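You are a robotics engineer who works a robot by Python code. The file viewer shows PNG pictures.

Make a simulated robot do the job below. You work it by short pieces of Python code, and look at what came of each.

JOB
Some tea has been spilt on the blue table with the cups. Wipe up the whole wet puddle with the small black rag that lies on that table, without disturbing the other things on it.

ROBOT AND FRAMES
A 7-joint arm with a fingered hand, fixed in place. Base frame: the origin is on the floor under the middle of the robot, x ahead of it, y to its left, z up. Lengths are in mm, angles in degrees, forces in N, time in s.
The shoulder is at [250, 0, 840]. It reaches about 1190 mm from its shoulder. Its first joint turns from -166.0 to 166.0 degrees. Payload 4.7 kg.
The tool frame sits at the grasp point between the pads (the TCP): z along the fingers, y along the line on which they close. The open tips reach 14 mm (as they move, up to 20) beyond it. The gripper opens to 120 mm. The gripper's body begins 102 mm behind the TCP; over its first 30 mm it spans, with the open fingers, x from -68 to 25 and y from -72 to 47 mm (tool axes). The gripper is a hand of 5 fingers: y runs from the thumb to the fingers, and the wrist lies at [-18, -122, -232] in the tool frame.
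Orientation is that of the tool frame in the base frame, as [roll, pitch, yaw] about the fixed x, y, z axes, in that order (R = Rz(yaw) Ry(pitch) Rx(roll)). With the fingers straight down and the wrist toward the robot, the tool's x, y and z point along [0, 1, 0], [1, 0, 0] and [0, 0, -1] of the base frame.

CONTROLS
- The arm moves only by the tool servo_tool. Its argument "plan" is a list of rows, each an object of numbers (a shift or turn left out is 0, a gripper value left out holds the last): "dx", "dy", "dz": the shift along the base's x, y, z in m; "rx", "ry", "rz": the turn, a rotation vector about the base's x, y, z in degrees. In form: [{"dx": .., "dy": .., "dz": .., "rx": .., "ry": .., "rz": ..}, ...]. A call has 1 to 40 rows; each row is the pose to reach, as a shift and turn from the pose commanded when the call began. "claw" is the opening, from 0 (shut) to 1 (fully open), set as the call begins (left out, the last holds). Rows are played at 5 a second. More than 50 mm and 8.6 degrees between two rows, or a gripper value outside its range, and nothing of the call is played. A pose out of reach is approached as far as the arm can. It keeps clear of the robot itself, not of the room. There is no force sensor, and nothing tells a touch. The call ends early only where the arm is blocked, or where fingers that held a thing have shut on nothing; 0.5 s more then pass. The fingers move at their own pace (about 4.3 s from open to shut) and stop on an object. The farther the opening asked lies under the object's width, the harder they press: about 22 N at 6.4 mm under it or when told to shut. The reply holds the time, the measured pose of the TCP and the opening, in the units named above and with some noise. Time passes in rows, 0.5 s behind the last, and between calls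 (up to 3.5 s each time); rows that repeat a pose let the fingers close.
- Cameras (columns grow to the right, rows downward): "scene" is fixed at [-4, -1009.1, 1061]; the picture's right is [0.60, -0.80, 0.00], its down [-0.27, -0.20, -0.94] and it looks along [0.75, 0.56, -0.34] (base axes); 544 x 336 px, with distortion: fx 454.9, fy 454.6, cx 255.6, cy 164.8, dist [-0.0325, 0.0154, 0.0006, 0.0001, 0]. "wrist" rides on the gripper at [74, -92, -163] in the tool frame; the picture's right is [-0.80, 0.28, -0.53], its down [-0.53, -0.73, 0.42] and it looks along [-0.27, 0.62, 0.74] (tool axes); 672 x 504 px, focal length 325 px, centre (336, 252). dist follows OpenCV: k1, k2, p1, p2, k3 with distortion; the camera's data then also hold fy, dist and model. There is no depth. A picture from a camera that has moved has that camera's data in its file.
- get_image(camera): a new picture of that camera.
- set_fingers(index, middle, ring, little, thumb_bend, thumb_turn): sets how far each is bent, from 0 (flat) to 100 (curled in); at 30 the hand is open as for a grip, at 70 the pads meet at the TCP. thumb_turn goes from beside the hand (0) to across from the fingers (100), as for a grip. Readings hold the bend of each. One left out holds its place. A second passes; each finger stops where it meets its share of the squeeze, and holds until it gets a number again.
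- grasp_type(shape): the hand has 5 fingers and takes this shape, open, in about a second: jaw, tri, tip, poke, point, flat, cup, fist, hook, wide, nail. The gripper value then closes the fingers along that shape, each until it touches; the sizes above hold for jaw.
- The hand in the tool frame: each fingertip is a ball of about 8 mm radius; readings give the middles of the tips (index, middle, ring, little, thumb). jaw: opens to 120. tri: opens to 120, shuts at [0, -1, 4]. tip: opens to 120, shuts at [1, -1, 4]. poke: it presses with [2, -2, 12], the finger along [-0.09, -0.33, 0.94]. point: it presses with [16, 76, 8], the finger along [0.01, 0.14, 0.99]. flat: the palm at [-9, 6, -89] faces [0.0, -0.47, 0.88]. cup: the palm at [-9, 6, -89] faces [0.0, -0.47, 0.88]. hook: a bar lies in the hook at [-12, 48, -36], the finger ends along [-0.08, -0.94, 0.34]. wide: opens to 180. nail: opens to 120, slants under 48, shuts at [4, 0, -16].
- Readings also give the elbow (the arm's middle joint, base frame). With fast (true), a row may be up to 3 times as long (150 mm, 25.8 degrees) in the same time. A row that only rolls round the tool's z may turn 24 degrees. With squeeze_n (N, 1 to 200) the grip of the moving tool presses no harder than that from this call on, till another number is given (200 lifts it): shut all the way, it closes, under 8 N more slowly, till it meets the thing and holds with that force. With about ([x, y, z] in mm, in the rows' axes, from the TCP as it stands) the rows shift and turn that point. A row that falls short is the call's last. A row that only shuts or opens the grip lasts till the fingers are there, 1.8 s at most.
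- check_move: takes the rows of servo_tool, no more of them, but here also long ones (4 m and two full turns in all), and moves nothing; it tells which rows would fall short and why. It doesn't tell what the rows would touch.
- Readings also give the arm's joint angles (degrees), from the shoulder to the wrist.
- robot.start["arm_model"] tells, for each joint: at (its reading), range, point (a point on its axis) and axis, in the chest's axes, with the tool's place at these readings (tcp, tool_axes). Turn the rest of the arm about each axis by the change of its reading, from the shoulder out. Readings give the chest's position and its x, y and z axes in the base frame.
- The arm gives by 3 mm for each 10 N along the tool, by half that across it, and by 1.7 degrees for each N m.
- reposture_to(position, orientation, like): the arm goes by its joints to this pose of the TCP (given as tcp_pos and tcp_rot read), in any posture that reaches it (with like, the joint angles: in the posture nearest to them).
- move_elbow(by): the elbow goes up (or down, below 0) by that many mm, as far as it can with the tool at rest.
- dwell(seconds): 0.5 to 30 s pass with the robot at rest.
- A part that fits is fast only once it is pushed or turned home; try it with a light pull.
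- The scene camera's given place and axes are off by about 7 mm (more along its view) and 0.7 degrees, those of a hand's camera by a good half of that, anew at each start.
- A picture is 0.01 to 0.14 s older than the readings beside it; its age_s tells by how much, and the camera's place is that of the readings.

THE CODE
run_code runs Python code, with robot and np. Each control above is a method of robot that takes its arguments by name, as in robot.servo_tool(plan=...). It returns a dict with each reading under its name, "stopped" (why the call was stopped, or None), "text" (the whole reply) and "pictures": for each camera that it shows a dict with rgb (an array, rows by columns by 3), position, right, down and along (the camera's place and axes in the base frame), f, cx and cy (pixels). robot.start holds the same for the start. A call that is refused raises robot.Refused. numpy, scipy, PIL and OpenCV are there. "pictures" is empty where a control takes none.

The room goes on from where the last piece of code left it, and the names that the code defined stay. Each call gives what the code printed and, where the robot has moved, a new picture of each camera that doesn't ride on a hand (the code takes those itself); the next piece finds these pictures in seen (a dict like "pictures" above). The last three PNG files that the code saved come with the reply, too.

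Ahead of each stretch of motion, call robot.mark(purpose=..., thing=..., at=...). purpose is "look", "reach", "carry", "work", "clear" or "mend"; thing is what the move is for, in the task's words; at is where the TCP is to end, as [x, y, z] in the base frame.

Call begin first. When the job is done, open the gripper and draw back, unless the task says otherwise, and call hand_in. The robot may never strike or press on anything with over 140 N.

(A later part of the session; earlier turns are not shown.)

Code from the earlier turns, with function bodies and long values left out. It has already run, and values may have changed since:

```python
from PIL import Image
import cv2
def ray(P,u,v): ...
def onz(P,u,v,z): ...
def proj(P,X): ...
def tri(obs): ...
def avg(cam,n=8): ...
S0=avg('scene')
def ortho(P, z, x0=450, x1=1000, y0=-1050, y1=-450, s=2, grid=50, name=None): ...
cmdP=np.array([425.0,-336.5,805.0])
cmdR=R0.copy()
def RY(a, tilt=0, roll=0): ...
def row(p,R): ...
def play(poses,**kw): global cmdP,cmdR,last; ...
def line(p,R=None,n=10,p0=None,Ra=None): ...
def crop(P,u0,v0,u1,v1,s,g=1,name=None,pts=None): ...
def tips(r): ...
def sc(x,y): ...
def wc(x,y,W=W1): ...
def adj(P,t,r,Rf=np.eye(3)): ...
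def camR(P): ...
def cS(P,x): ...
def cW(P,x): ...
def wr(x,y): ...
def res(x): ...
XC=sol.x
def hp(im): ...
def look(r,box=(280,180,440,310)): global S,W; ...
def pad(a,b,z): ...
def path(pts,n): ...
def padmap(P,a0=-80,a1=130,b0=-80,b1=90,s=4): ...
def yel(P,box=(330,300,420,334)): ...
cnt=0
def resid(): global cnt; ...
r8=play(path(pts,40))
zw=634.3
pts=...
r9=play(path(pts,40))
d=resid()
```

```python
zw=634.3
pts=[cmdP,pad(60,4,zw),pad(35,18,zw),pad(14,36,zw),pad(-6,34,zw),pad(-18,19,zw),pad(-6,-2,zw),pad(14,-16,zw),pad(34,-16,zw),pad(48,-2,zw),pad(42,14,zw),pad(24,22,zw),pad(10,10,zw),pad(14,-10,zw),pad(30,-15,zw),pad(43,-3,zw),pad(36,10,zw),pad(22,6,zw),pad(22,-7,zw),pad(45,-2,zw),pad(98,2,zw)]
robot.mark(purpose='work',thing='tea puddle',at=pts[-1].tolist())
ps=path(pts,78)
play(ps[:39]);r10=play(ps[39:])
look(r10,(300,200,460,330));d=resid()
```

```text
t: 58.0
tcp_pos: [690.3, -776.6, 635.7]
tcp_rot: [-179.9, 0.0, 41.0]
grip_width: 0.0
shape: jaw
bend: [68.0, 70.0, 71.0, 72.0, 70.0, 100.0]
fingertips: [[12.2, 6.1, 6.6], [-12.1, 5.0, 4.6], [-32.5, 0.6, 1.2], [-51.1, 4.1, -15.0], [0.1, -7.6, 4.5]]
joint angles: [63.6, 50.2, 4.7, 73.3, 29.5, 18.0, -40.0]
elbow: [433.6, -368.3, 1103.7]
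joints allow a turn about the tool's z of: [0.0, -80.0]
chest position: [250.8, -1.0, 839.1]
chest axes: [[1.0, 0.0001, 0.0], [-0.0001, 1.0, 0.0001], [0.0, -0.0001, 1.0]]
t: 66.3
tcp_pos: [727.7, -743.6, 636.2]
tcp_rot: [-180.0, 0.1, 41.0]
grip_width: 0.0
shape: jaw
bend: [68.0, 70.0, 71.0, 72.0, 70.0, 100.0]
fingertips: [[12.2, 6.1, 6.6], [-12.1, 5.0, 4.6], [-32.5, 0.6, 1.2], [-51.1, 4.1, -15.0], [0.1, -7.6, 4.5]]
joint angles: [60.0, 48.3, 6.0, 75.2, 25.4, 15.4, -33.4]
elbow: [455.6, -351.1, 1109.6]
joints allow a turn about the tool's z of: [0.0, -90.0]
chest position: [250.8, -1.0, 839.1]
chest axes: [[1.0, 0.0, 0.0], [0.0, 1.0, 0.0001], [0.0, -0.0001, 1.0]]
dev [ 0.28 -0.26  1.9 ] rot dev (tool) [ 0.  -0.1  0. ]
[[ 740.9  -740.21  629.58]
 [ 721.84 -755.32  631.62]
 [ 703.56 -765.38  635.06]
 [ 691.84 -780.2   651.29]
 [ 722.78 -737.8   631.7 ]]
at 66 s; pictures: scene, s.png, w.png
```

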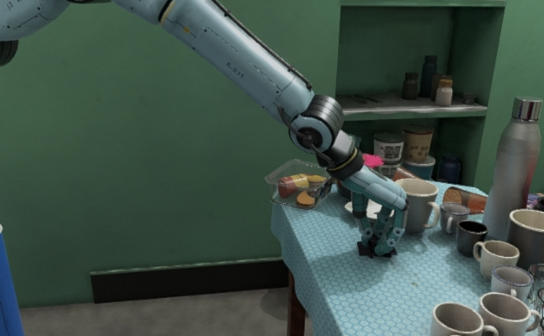

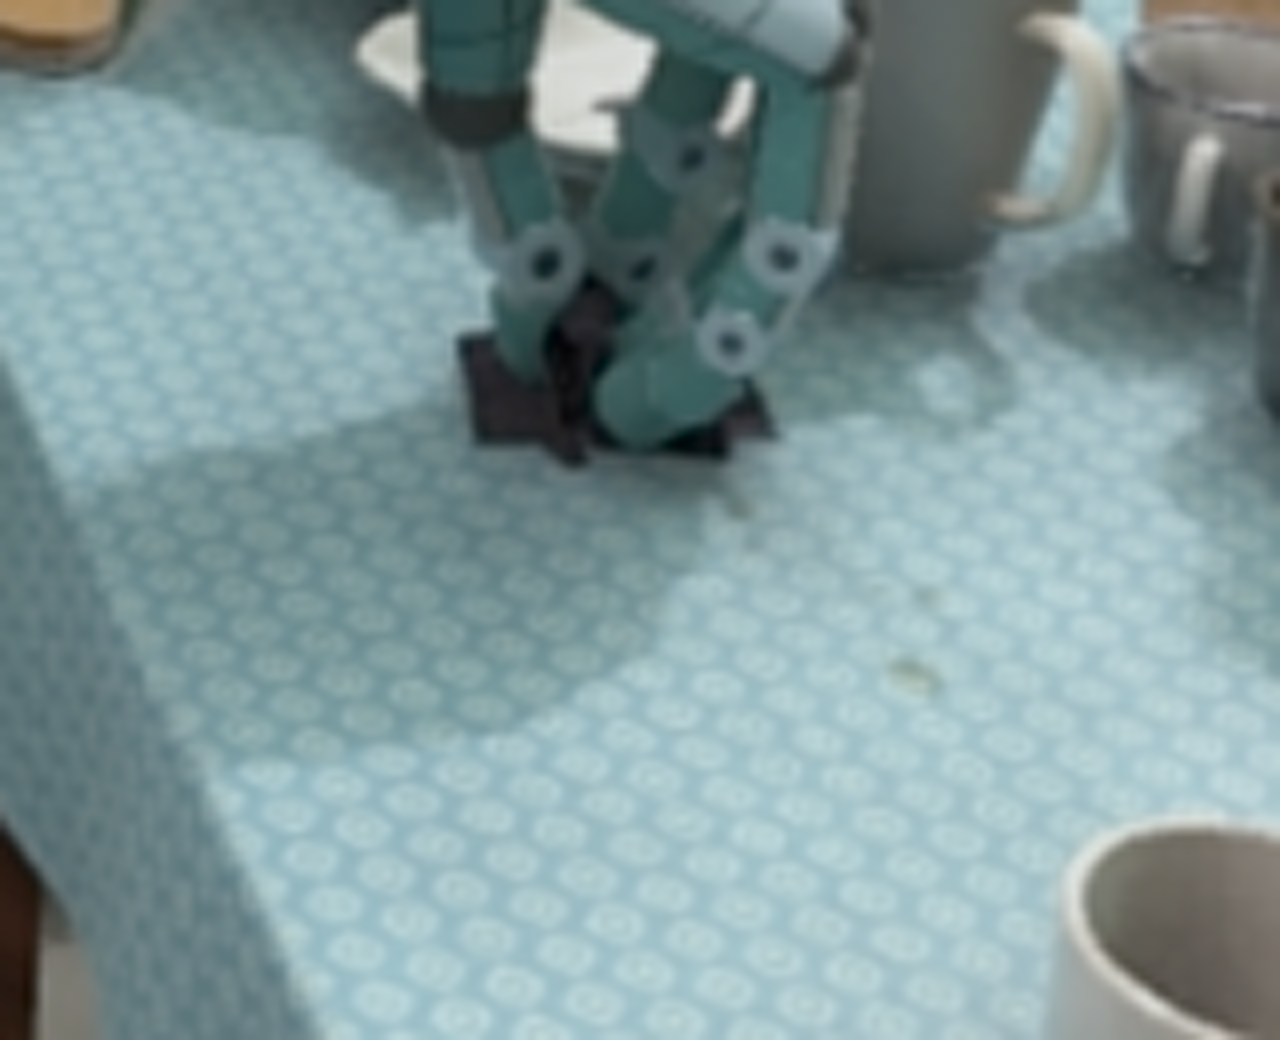

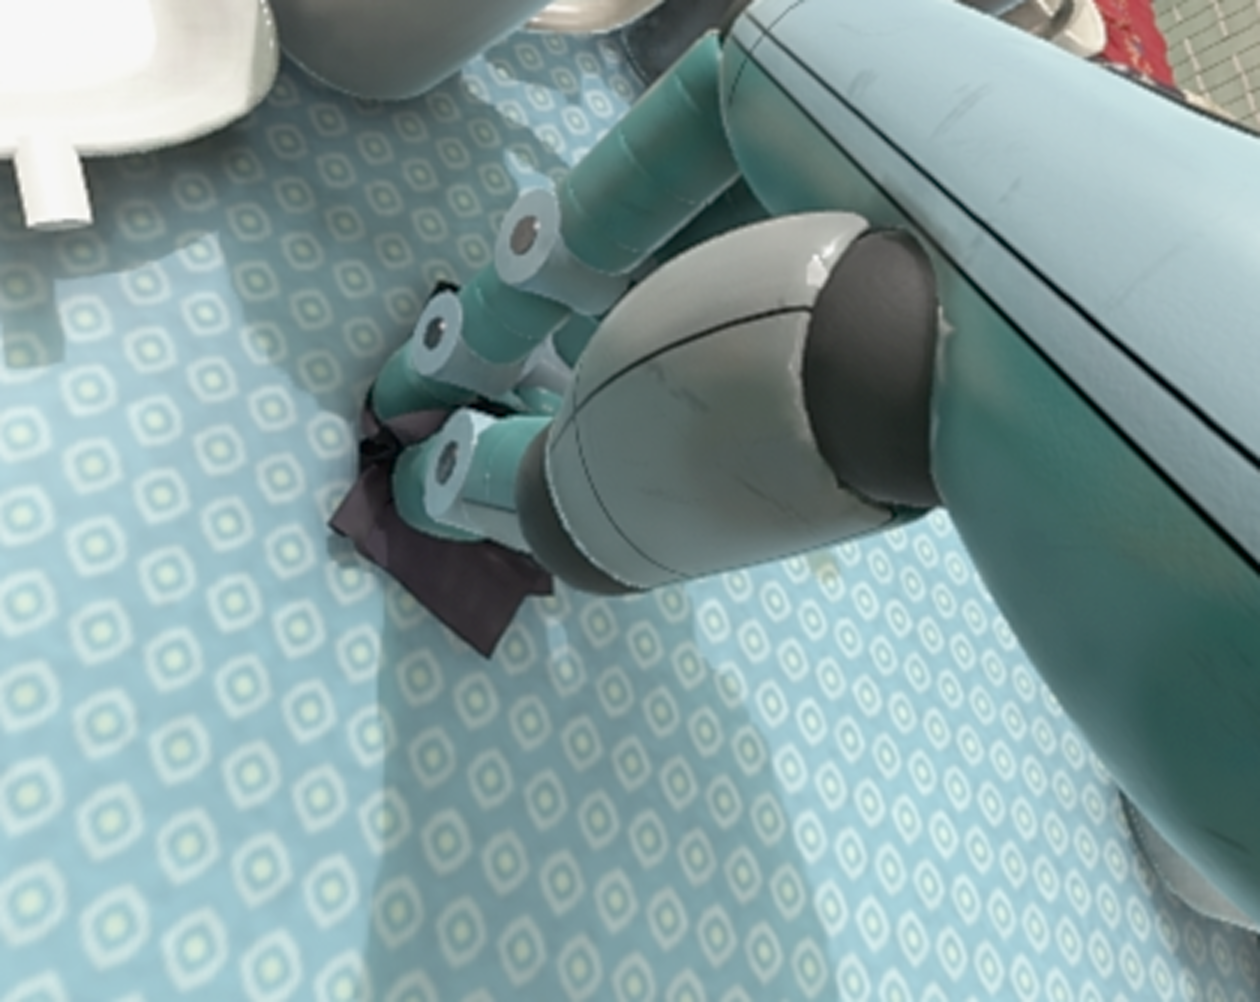

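View /workdir/runs/start0/map4.png

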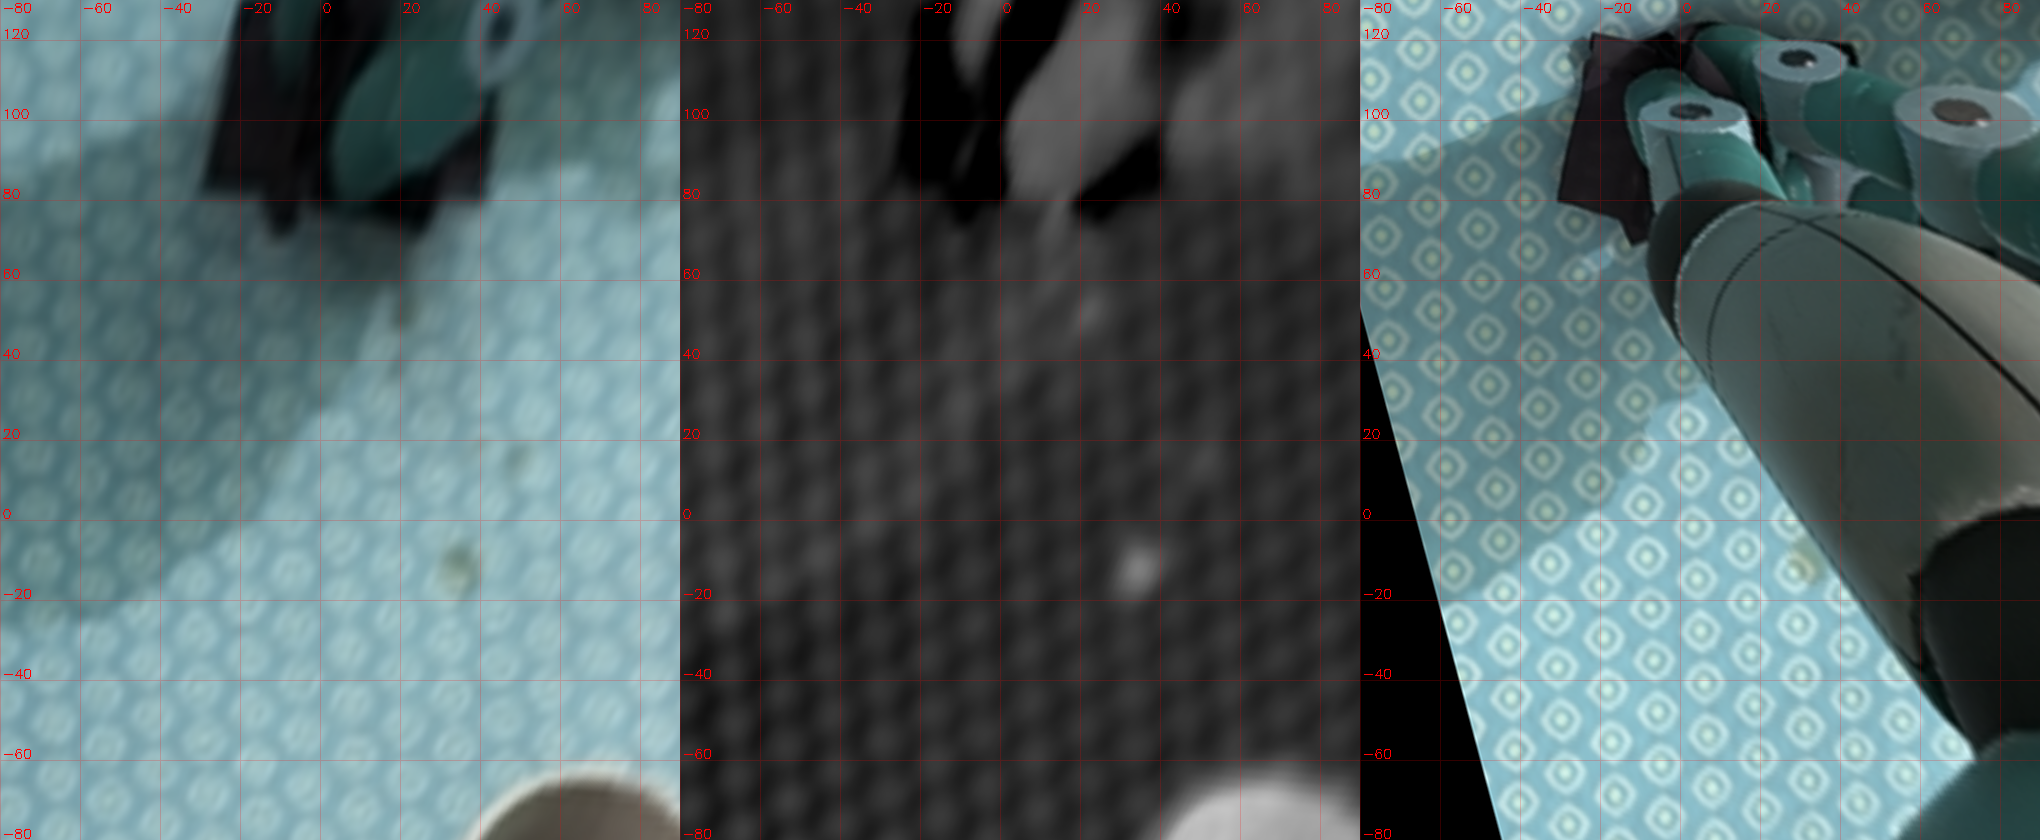

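```python
zw=634.2
ab=[(62,12),(42,14),(24,30),(12,46),(2,44),(-10,36),(-22,34),(-30,26),(-24,17),(-12,20),(-9,29),(-17,33),(-25,26),(-16,22),(-2,30),(10,42),(22,38),(34,22),(44,10),(52,14),(48,21),(40,16),(50,8),(98,0)]
pts=[cmdP]+[pad(a,b,zw) for a,b in ab]
robot.mark(purpose='work',thing='tea puddle',at=pts[-1].tolist())
ps=path(pts,72)
play(ps[:36]);r11=play(ps[36:])
look(r11,(300,200,460,330));d=resid()
```

```text
t: 74.0
tcp_pos: [662.1, -842.0, 635.7]
tcp_rot: [-180.0, 0.1, 41.0]
grip_width: 0.0
shape: jaw
bend: [68.0, 70.0, 71.0, 72.0, 70.0, 100.0]
fingertips: [[12.2, 6.1, 6.6], [-12.1, 5.0, 4.6], [-32.5, 0.6, 1.2], [-51.1, 4.1, -15.0], [0.1, -7.6, 4.5]]
joint angles: [67.4, 56.2, 3.8, 61.9, 26.9, 24.9, -39.5]
elbow: [418.4, -401.4, 1063.9]
joints allow a turn about the tool's z of: [0.0, -50.0]
chest position: [250.9, -0.9, 839.1]
chest axes: [[1.0, 0.0003, 0.0], [-0.0003, 1.0, 0.0001], [0.0, -0.0001, 1.0]]
t: 81.6
tcp_pos: [725.7, -742.4, 634.6]
tcp_rot: [-180.0, 0.1, 41.0]
grip_width: 0.0
shape: jaw
bend: [68.0, 70.0, 71.0, 72.0, 70.0, 100.0]
fingertips: [[12.2, 6.1, 6.6], [-12.1, 5.0, 4.6], [-32.5, 0.6, 1.2], [-51.1, 4.1, -15.0], [0.1, -7.6, 4.5]]
joint angles: [60.1, 46.8, 8.7, 74.0, 25.6, 15.5, -33.7]
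elbow: [448.9, -349.1, 1108.6]
joints allow a turn about the tool's z of: [0.0, -90.0]
chest position: [250.8, -1.0, 839.1]
chest axes: [[1.0, 0.0, 0.0], [0.0, 1.0, 0.0001], [0.0, -0.0001, 1.0]]
dev [-0.41 -0.57  0.4 ] rot dev (tool) [ 0.  -0.1  0. ]
[[ 738.9  -739.01  627.98]
 [ 719.84 -754.12  630.02]
 [ 701.56 -764.18  633.46]
 [ 689.84 -779.    649.69]
 [ 720.78 -736.6   630.1 ]]
at 82 s; pictures: scene, s.png, w.png
```

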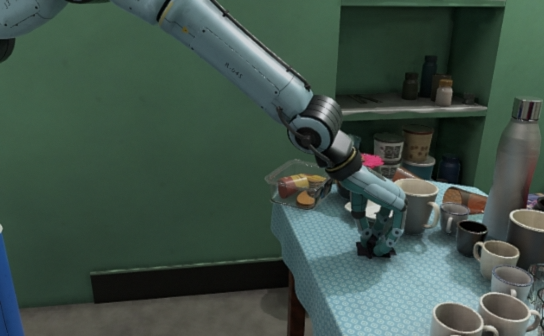

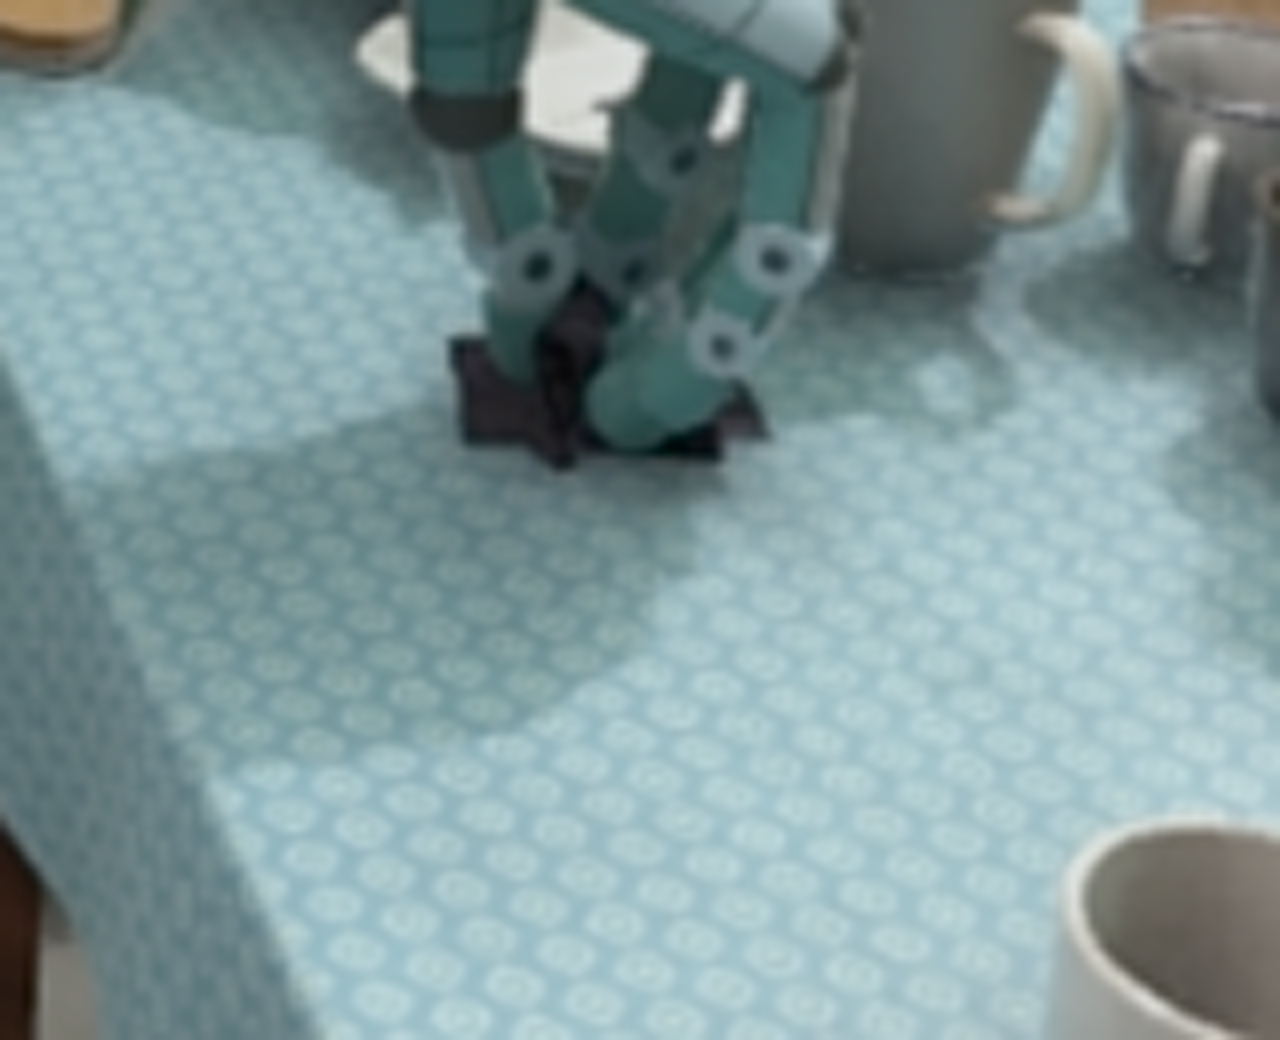

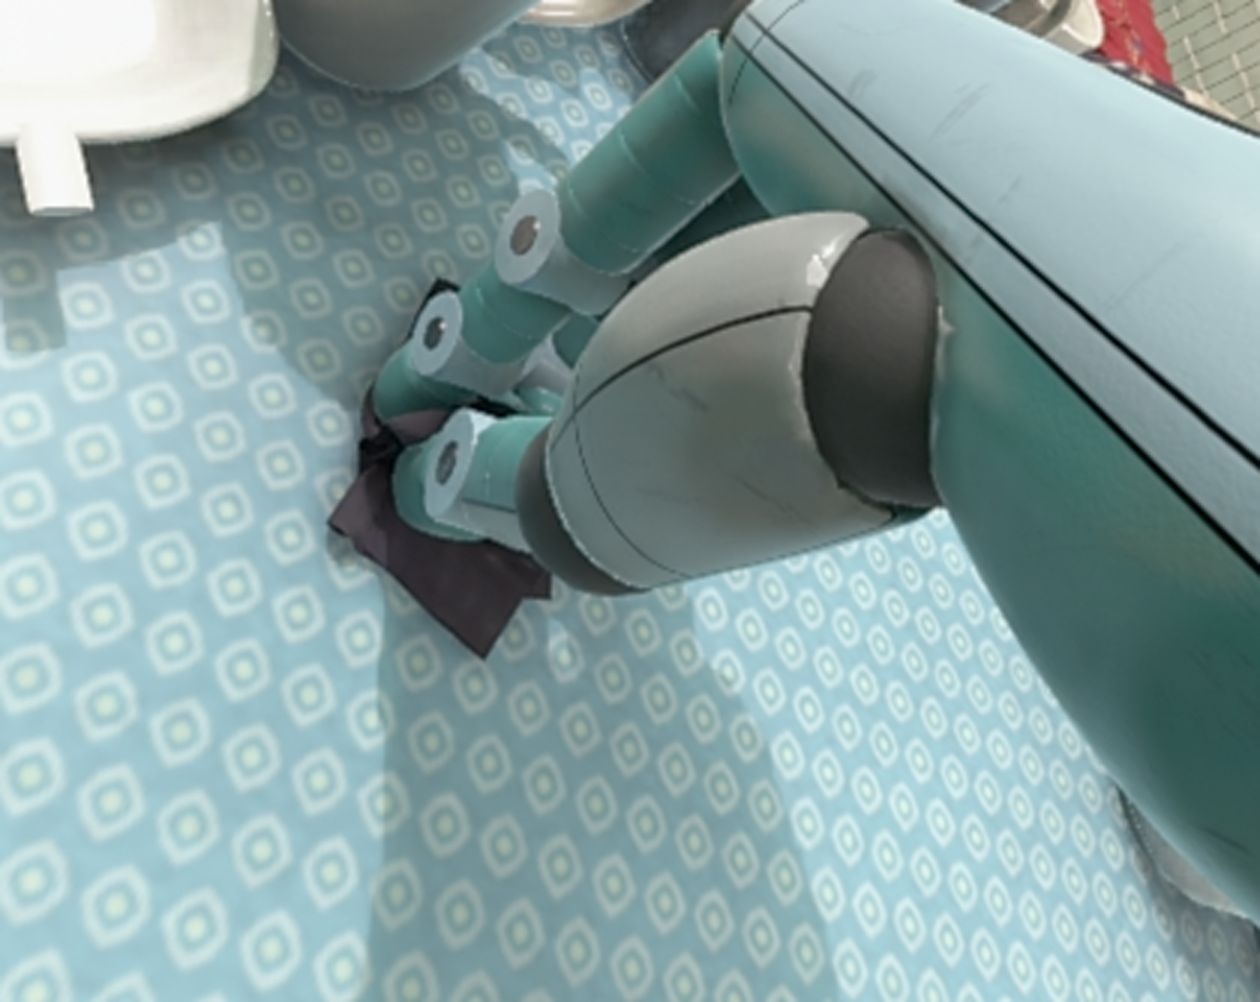

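View /workdir/runs/start0/map5.png

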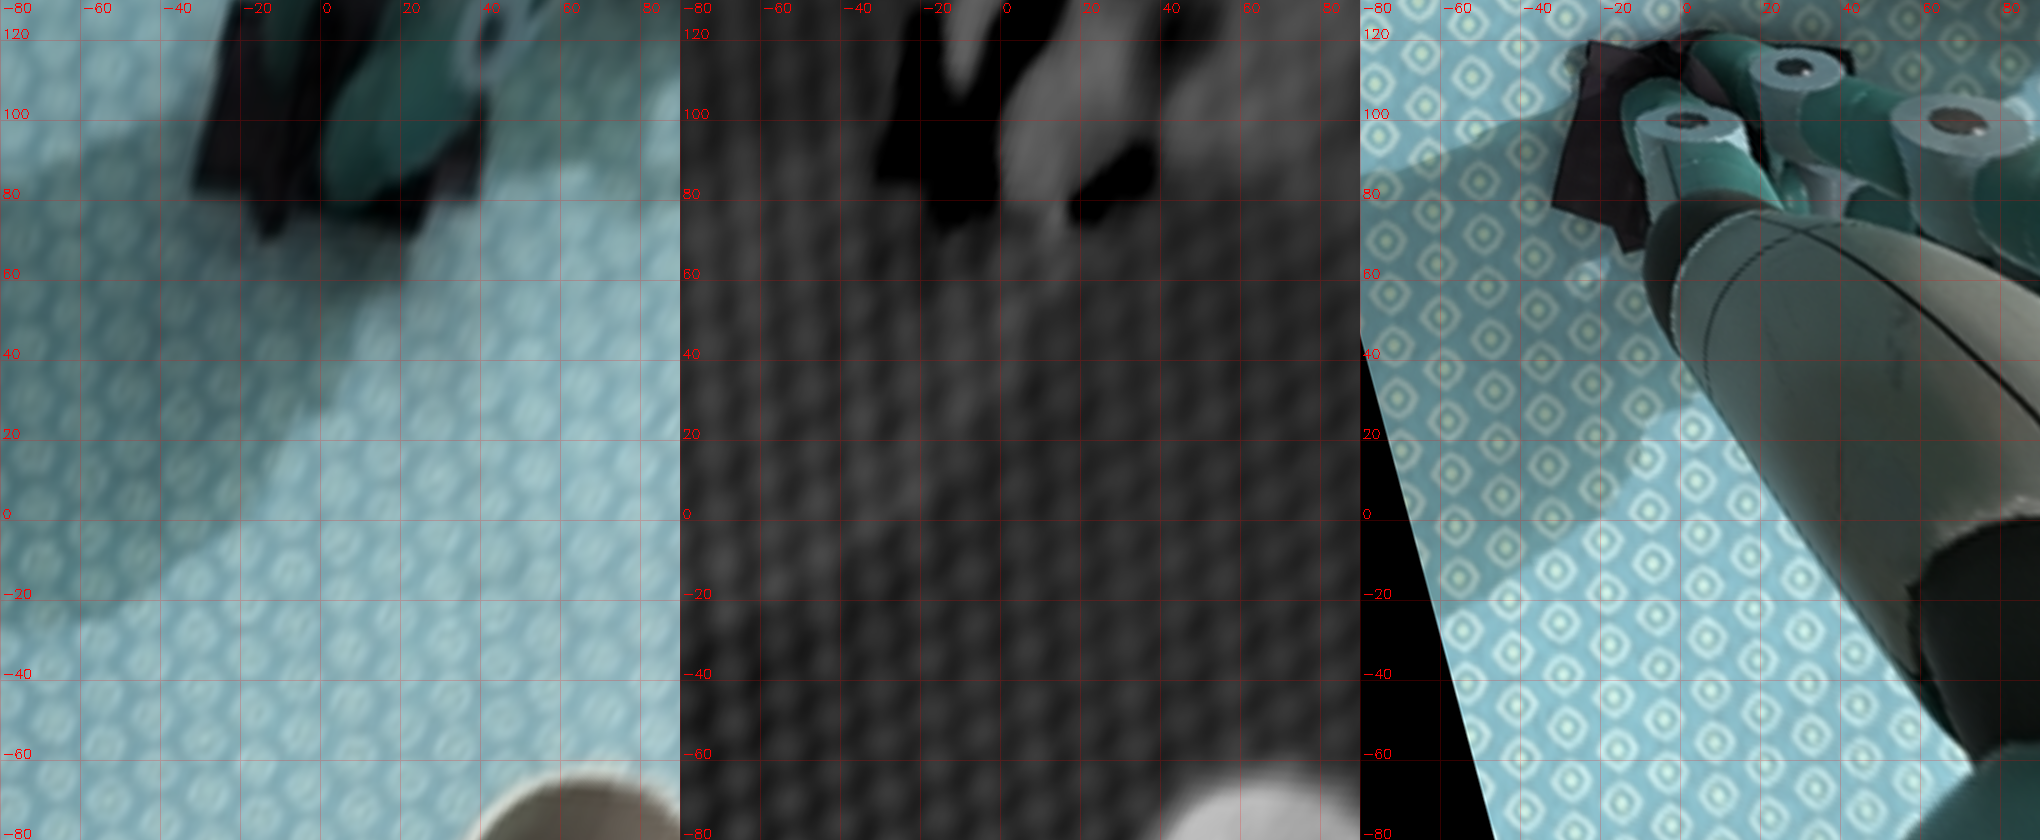

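```python
tgt=np.array([722,-682,634.5])
robot.mark(purpose='carry',thing='small black rag',at=tgt.tolist())
p0=cmdP.copy();poses=[];n=9
for i in range(1,n+1):
    t=i/n;s=t**3*(10-15*t+6*t*t)
    p=p0+(tgt-p0)*s;p[2]=p0[2]+(tgt[2]-p0[2])*t+15*max(np.sin(np.pi*t),0)**.8
    poses.append((p,cmdR))
r12=play(poses)
look(r12,(300,200,460,330));S=cS(avg('scene',20),XC);d=resid()
a=np.log(S['rgb'].astype(np.float32)+2)-np.log(S0['rgb'].astype(np.float32)+2)
a-=np.median(a[300:334,345:420].reshape(-1,3),0)
D=dict(S);D['rgb']=np.clip(128+a*600,0,255).astype(np.uint8)
crop(D,300,200,460,330,8,1,'diff.png')
```

```text
t: 83.9
tcp_pos: [721.5, -682.1, 636.9]
tcp_rot: [179.9, 0.1, 41.0]
grip_width: 0.0
shape: jaw
bend: [68.0, 70.0, 71.0, 72.0, 70.0, 100.0]
fingertips: [[12.2, 6.1, 6.6], [-12.4, 6.0, 5.1], [-32.5, 0.6, 1.2], [-51.1, 4.1, -15.0], [0.1, -7.6, 4.5]]
joint angles: [57.8, 41.5, 8.6, 85.2, 34.1, 9.6, -40.8]
elbow: [451.3, -319.4, 1147.0]
joints allow a turn about the tool's z of: [0.0, 0.0]
chest position: [250.8, -1.0, 839.1]
chest axes: [[1.0, -0.0001, 0.0], [0.0001, 1.0, 0.0001], [0.0, -0.0001, 1.0]]
dev [-0.5 -0.1  2.4] rot dev (tool) [-0.1 -0.1 -0. ]
[[ 734.71 -678.72  630.29]
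 [ 716.08 -694.78  631.83]
 [ 697.37 -703.88  635.76]
 [ 685.63 -718.68  652.  ]
 [ 716.59 -676.31  632.39]]
at 84 s; pictures: scene, s.png, w.png, diff.png
```

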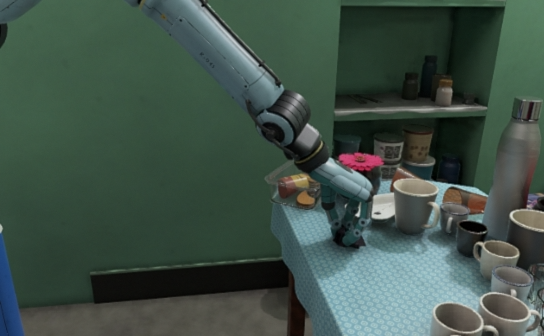

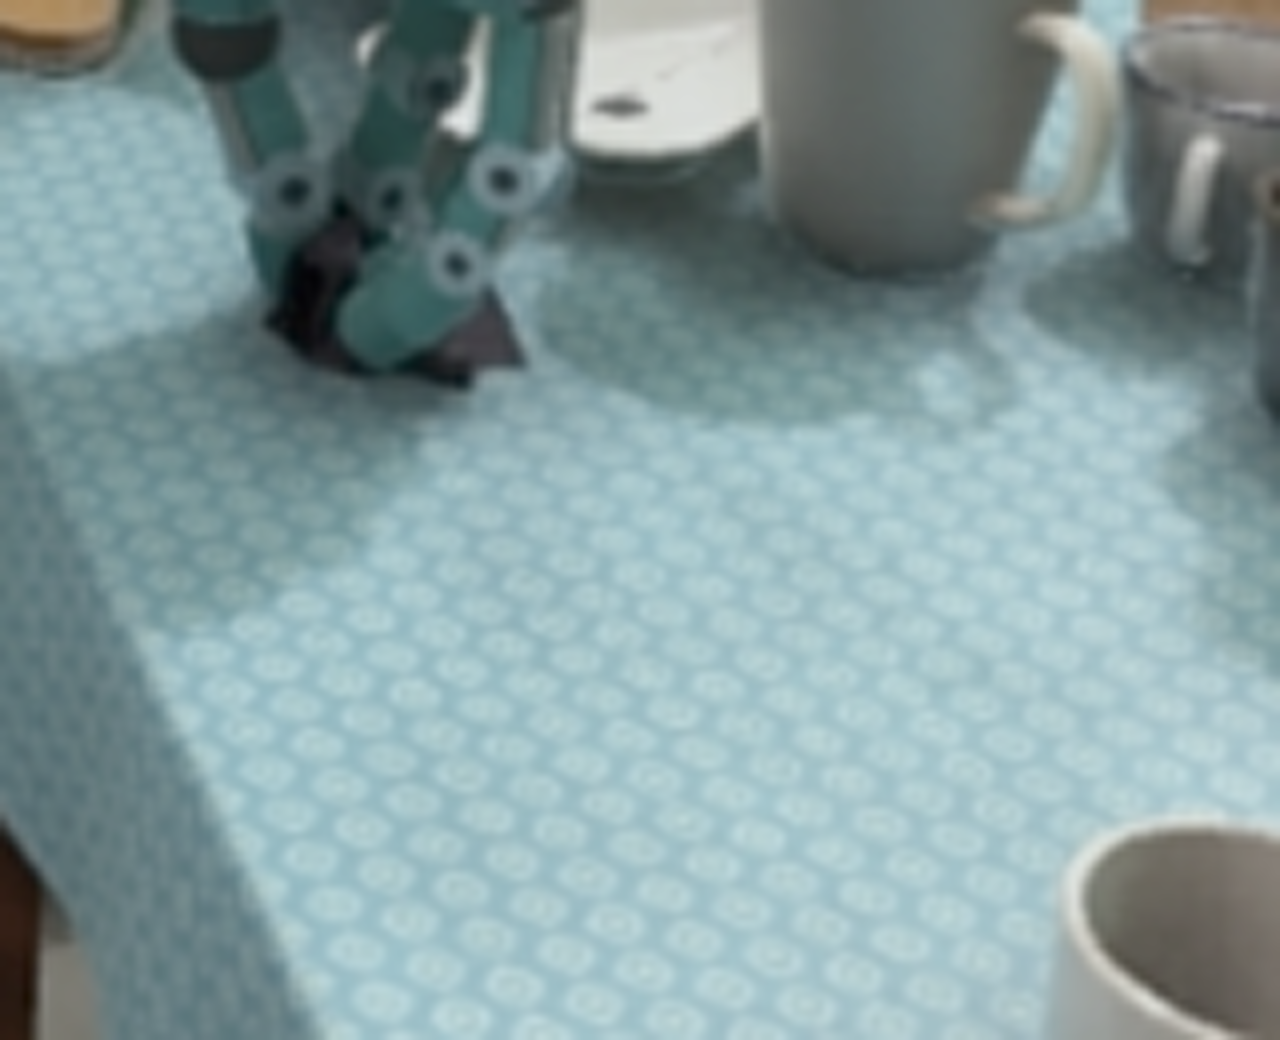

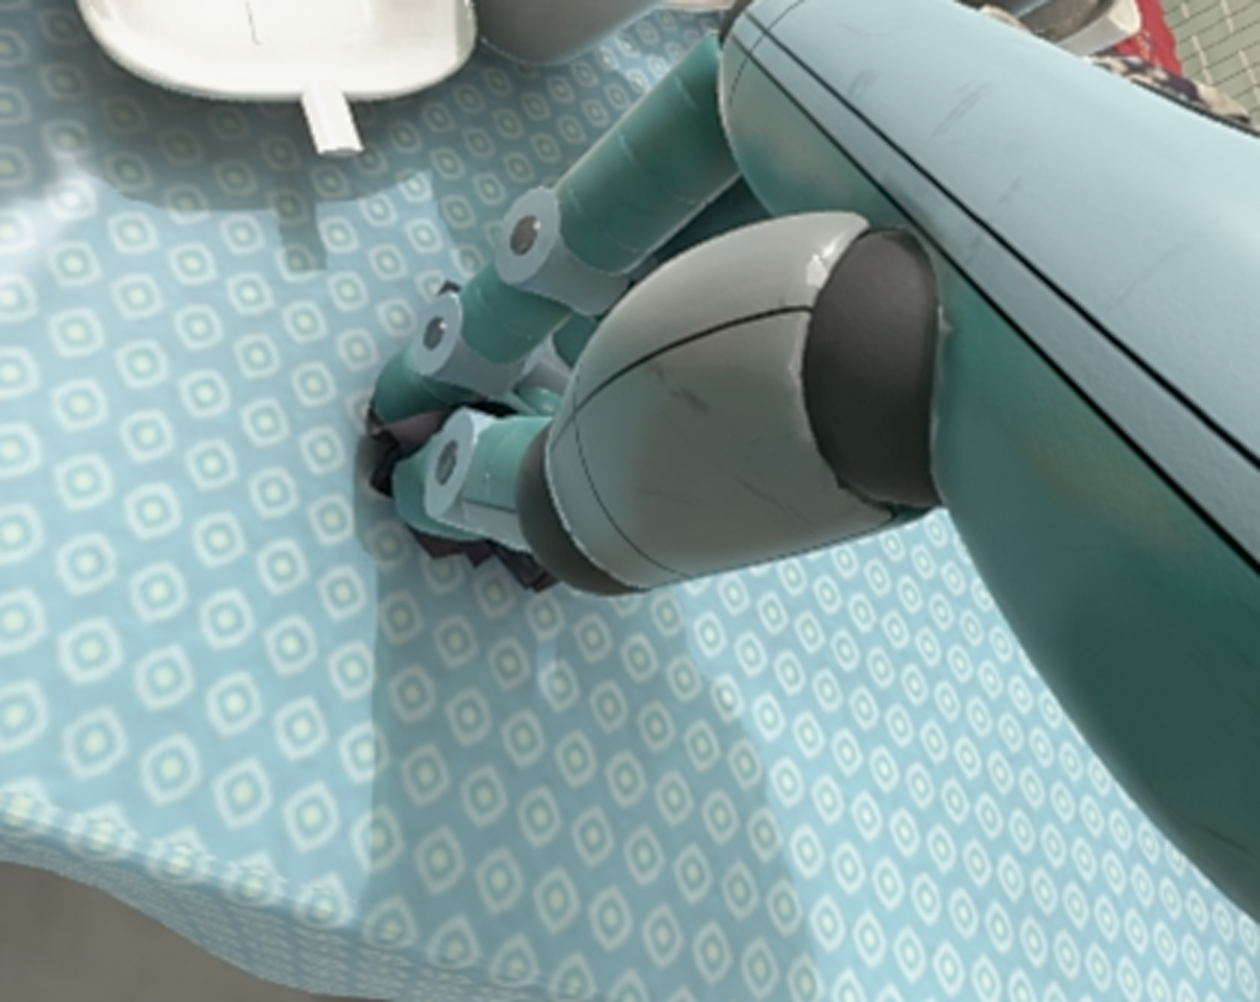

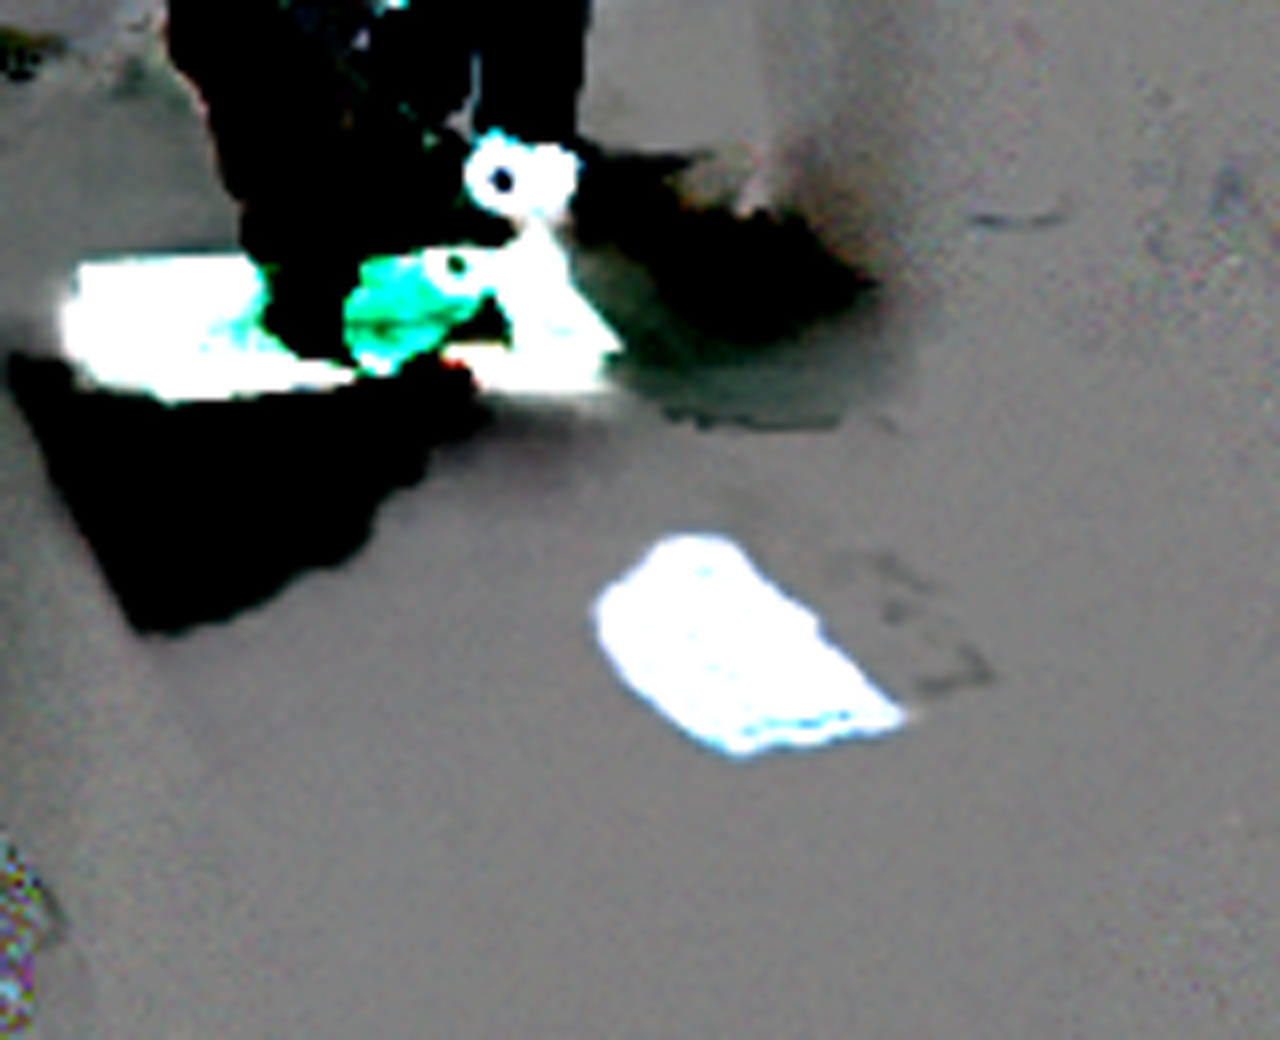

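View /workdir/runs/start0/map6.png

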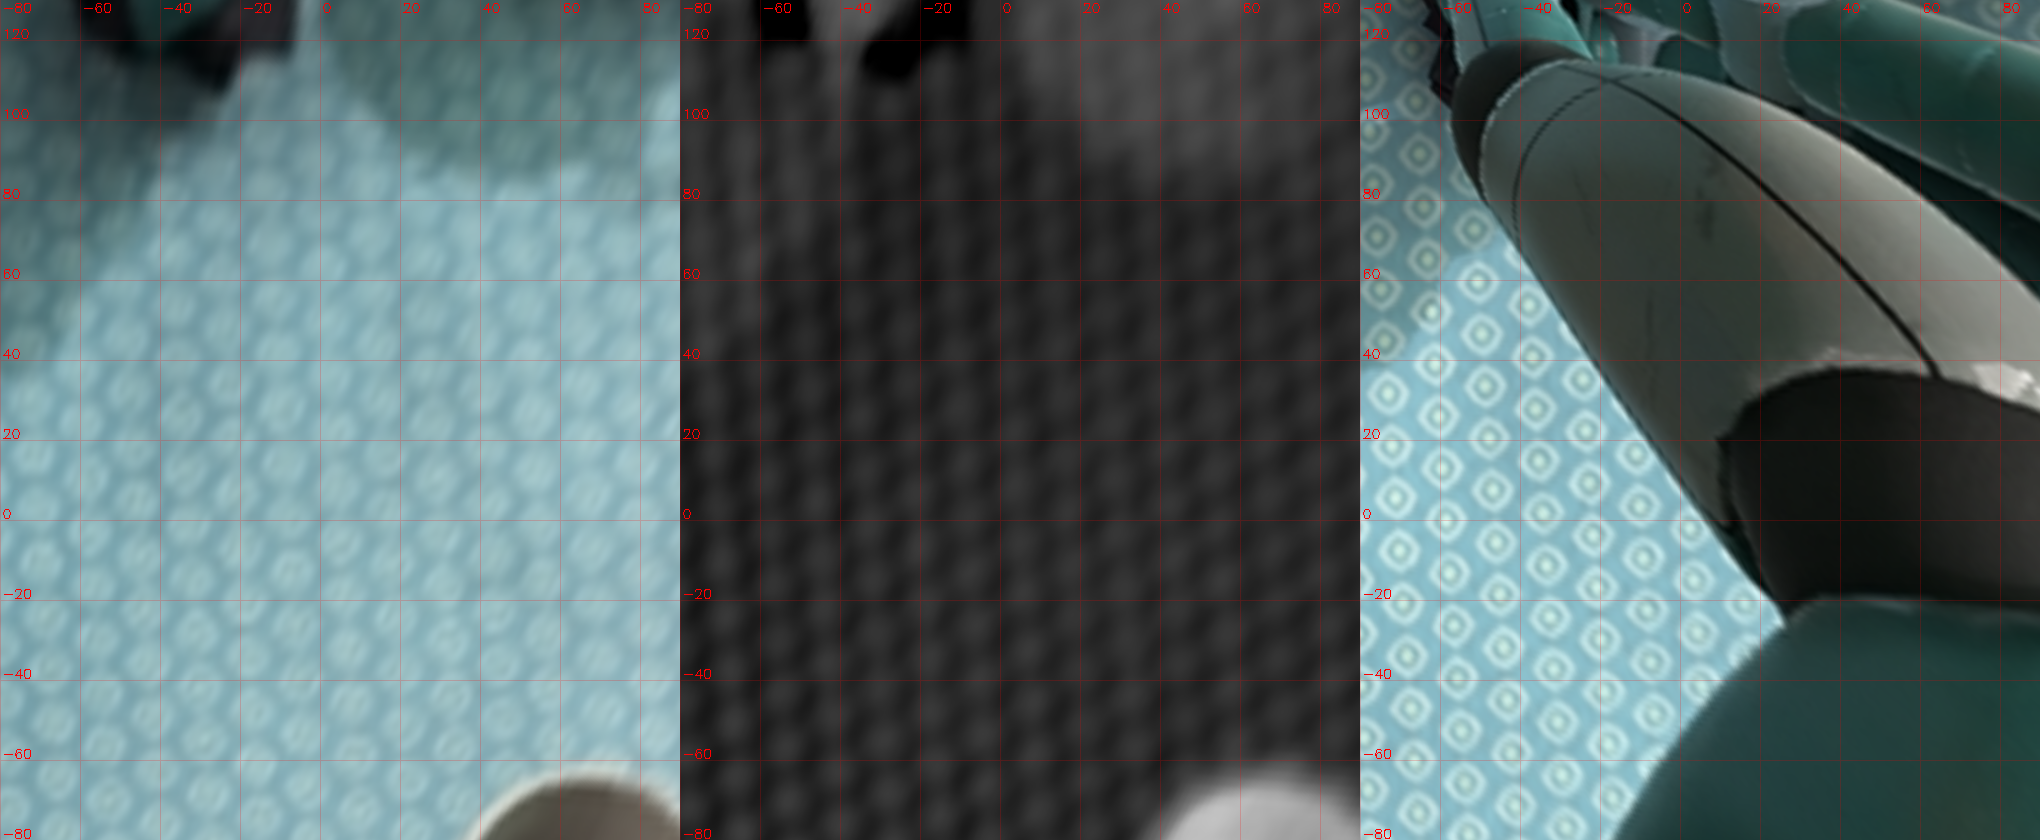

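```python
robot.mark(purpose='clear',thing='small black rag',at=[716,-675,700])
ps=line([722,-682,639],None,8)+line([716,-675,700],None,6,p0=[722,-682,639])
r13=play(ps,claw=0.65)
look(r13,(280,170,440,300))
```

```text
t: 88.5
tcp_pos: [716.3, -675.7, 698.8]
tcp_rot: [-180.0, 0.0, 41.0]
grip_width: 80.3
shape: jaw
bend: [44.0, 44.0, 44.0, 44.0, 43.0, 99.0]
fingertips: [[6.7, 48.4, 6.3], [-12.8, 46.3, 4.1], [-32.9, 48.6, -0.7], [-50.3, 49.1, -13.8], [-0.5, -48.9, 3.9]]
joint angles: [57.9, 37.8, 4.9, 88.3, 24.0, 13.5, -30.6]
elbow: [435.1, -292.2, 1182.2]
joints allow a turn about the tool's z of: [0.0, 0.0]
chest position: [250.9, -1.1, 839.1]
chest axes: [[1.0, 0.0, -0.0001], [0.0, 1.0, 0.0002], [0.0001, -0.0002, 1.0]]
dev [ 0.3 -0.7 -1.2] rot dev (tool) [0. 0. 0.]
[[ 753.11 -707.83  692.5 ]
 [ 737.02 -719.04  694.7 ]
 [ 723.35 -733.96  699.5 ]
 [ 710.55 -745.76  712.6 ]
 [ 683.84 -639.12  694.9 ]]
at 88 s; pictures: scene, s.png, w.png
```

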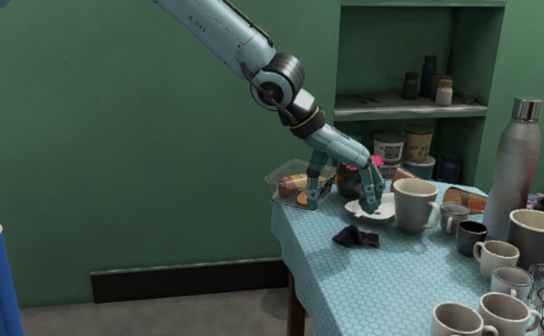

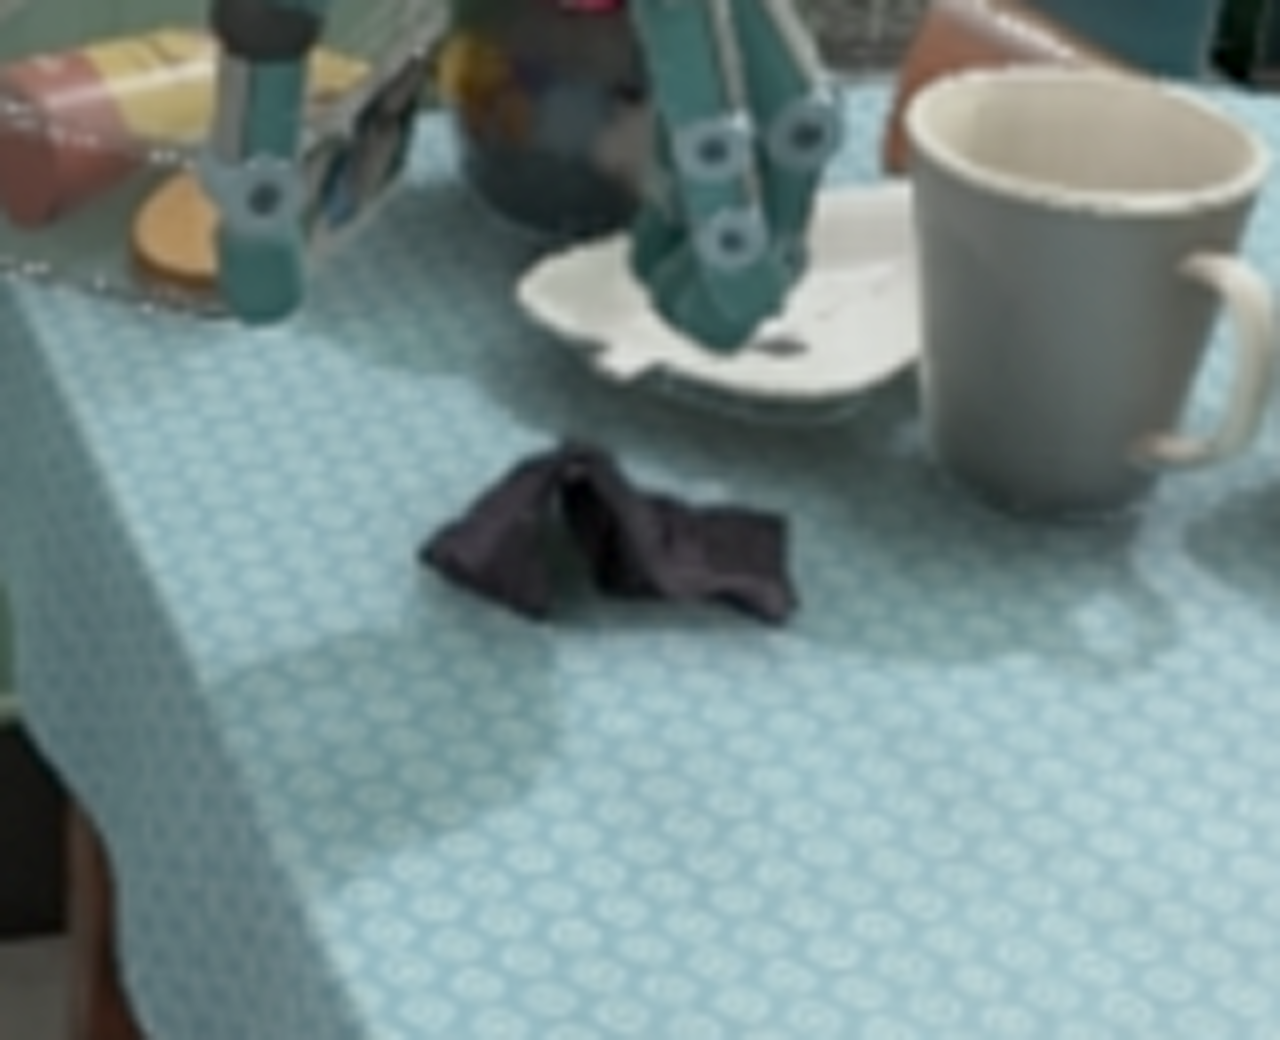

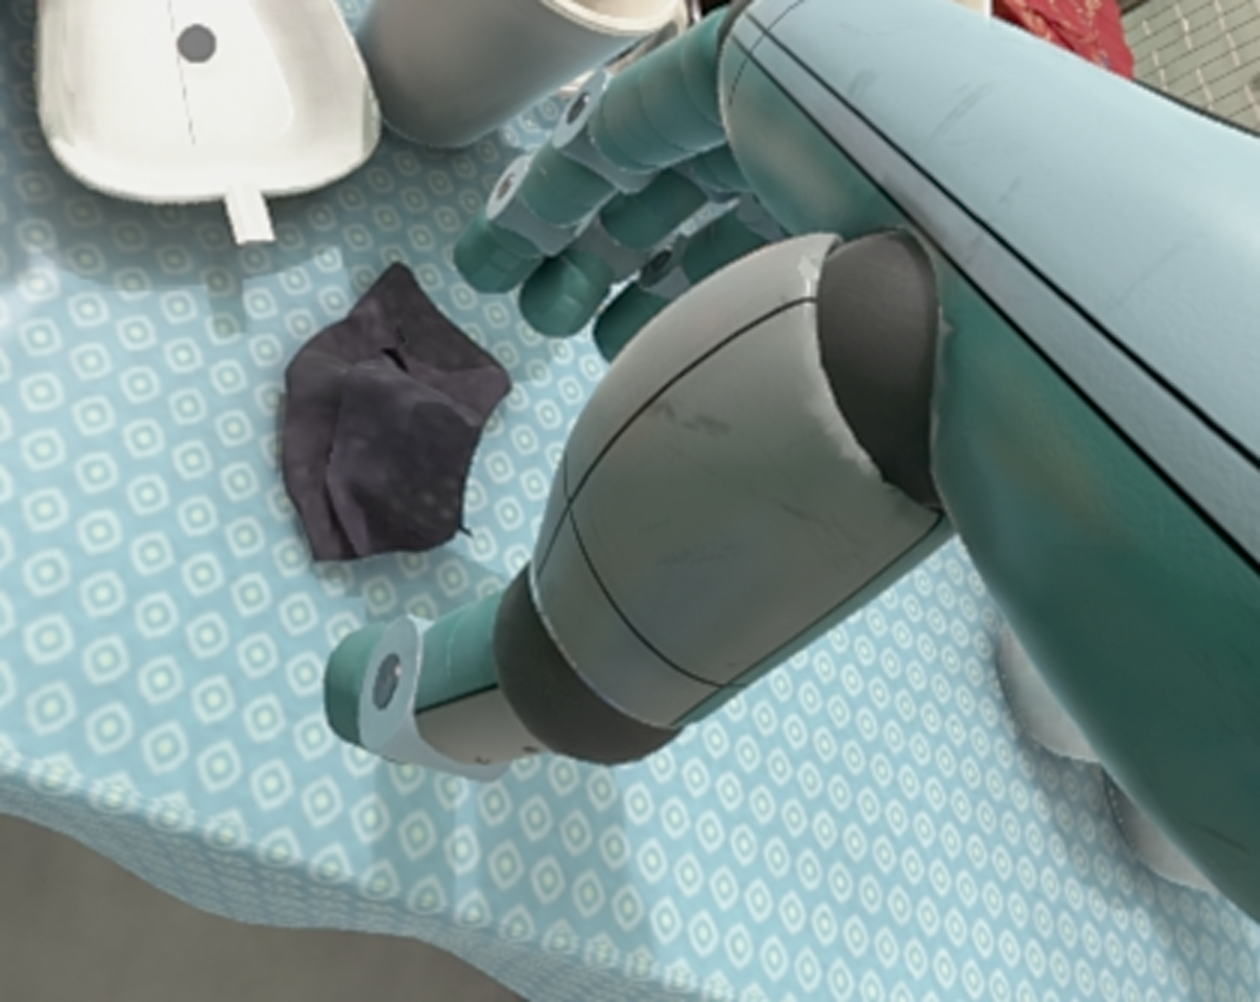

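```python
robot.mark(purpose='clear',thing='small black rag',at=[610,-550,800])
r14=play(line([610,-550,800],None,9),claw=1.0)
S=cS(avg('scene',16),XC)
Image.fromarray(S['rgb']).resize((1632,1008),Image.LANCZOS).save('end.png')
a=S['rgb'].astype(np.float32)-S0['rgb'].astype(np.float32)
a-=np.median(a[300:334,345:420].reshape(-1,3),0)
D=dict(S);D['rgb']=np.clip(128+a*4,0,255).astype(np.uint8)
crop(D,250,90,544,336,4,1,'diff.png')
```

```text
t: 90.7
tcp_pos: [610.0, -551.0, 800.5]
tcp_rot: [179.9, 0.1, 41.0]
grip_width: 114.1
shape: jaw
bend: [30.0, 30.0, 30.0, 30.0, 34.0, 97.0]
fingertips: [[7.4, 68.1, 4.7], [-13.3, 68.3, 4.7], [-33.3, 69.5, 1.5], [-50.6, 66.9, -22.4], [0.0, -69.5, 1.6]]
joint angles: [60.4, 13.2, 9.0, 109.3, 30.5, 13.7, -38.9]
elbow: [343.3, -161.6, 1289.1]
joints allow a turn about the tool's z of: [0.0, 0.0]
chest position: [250.9, -1.0, 839.1]
chest axes: [[1.0, 0.0, -0.0001], [0.0, 1.0, 0.0001], [0.0001, -0.0001, 1.0]]
at 91 s; pictures: scene, end.png, diff.png
```

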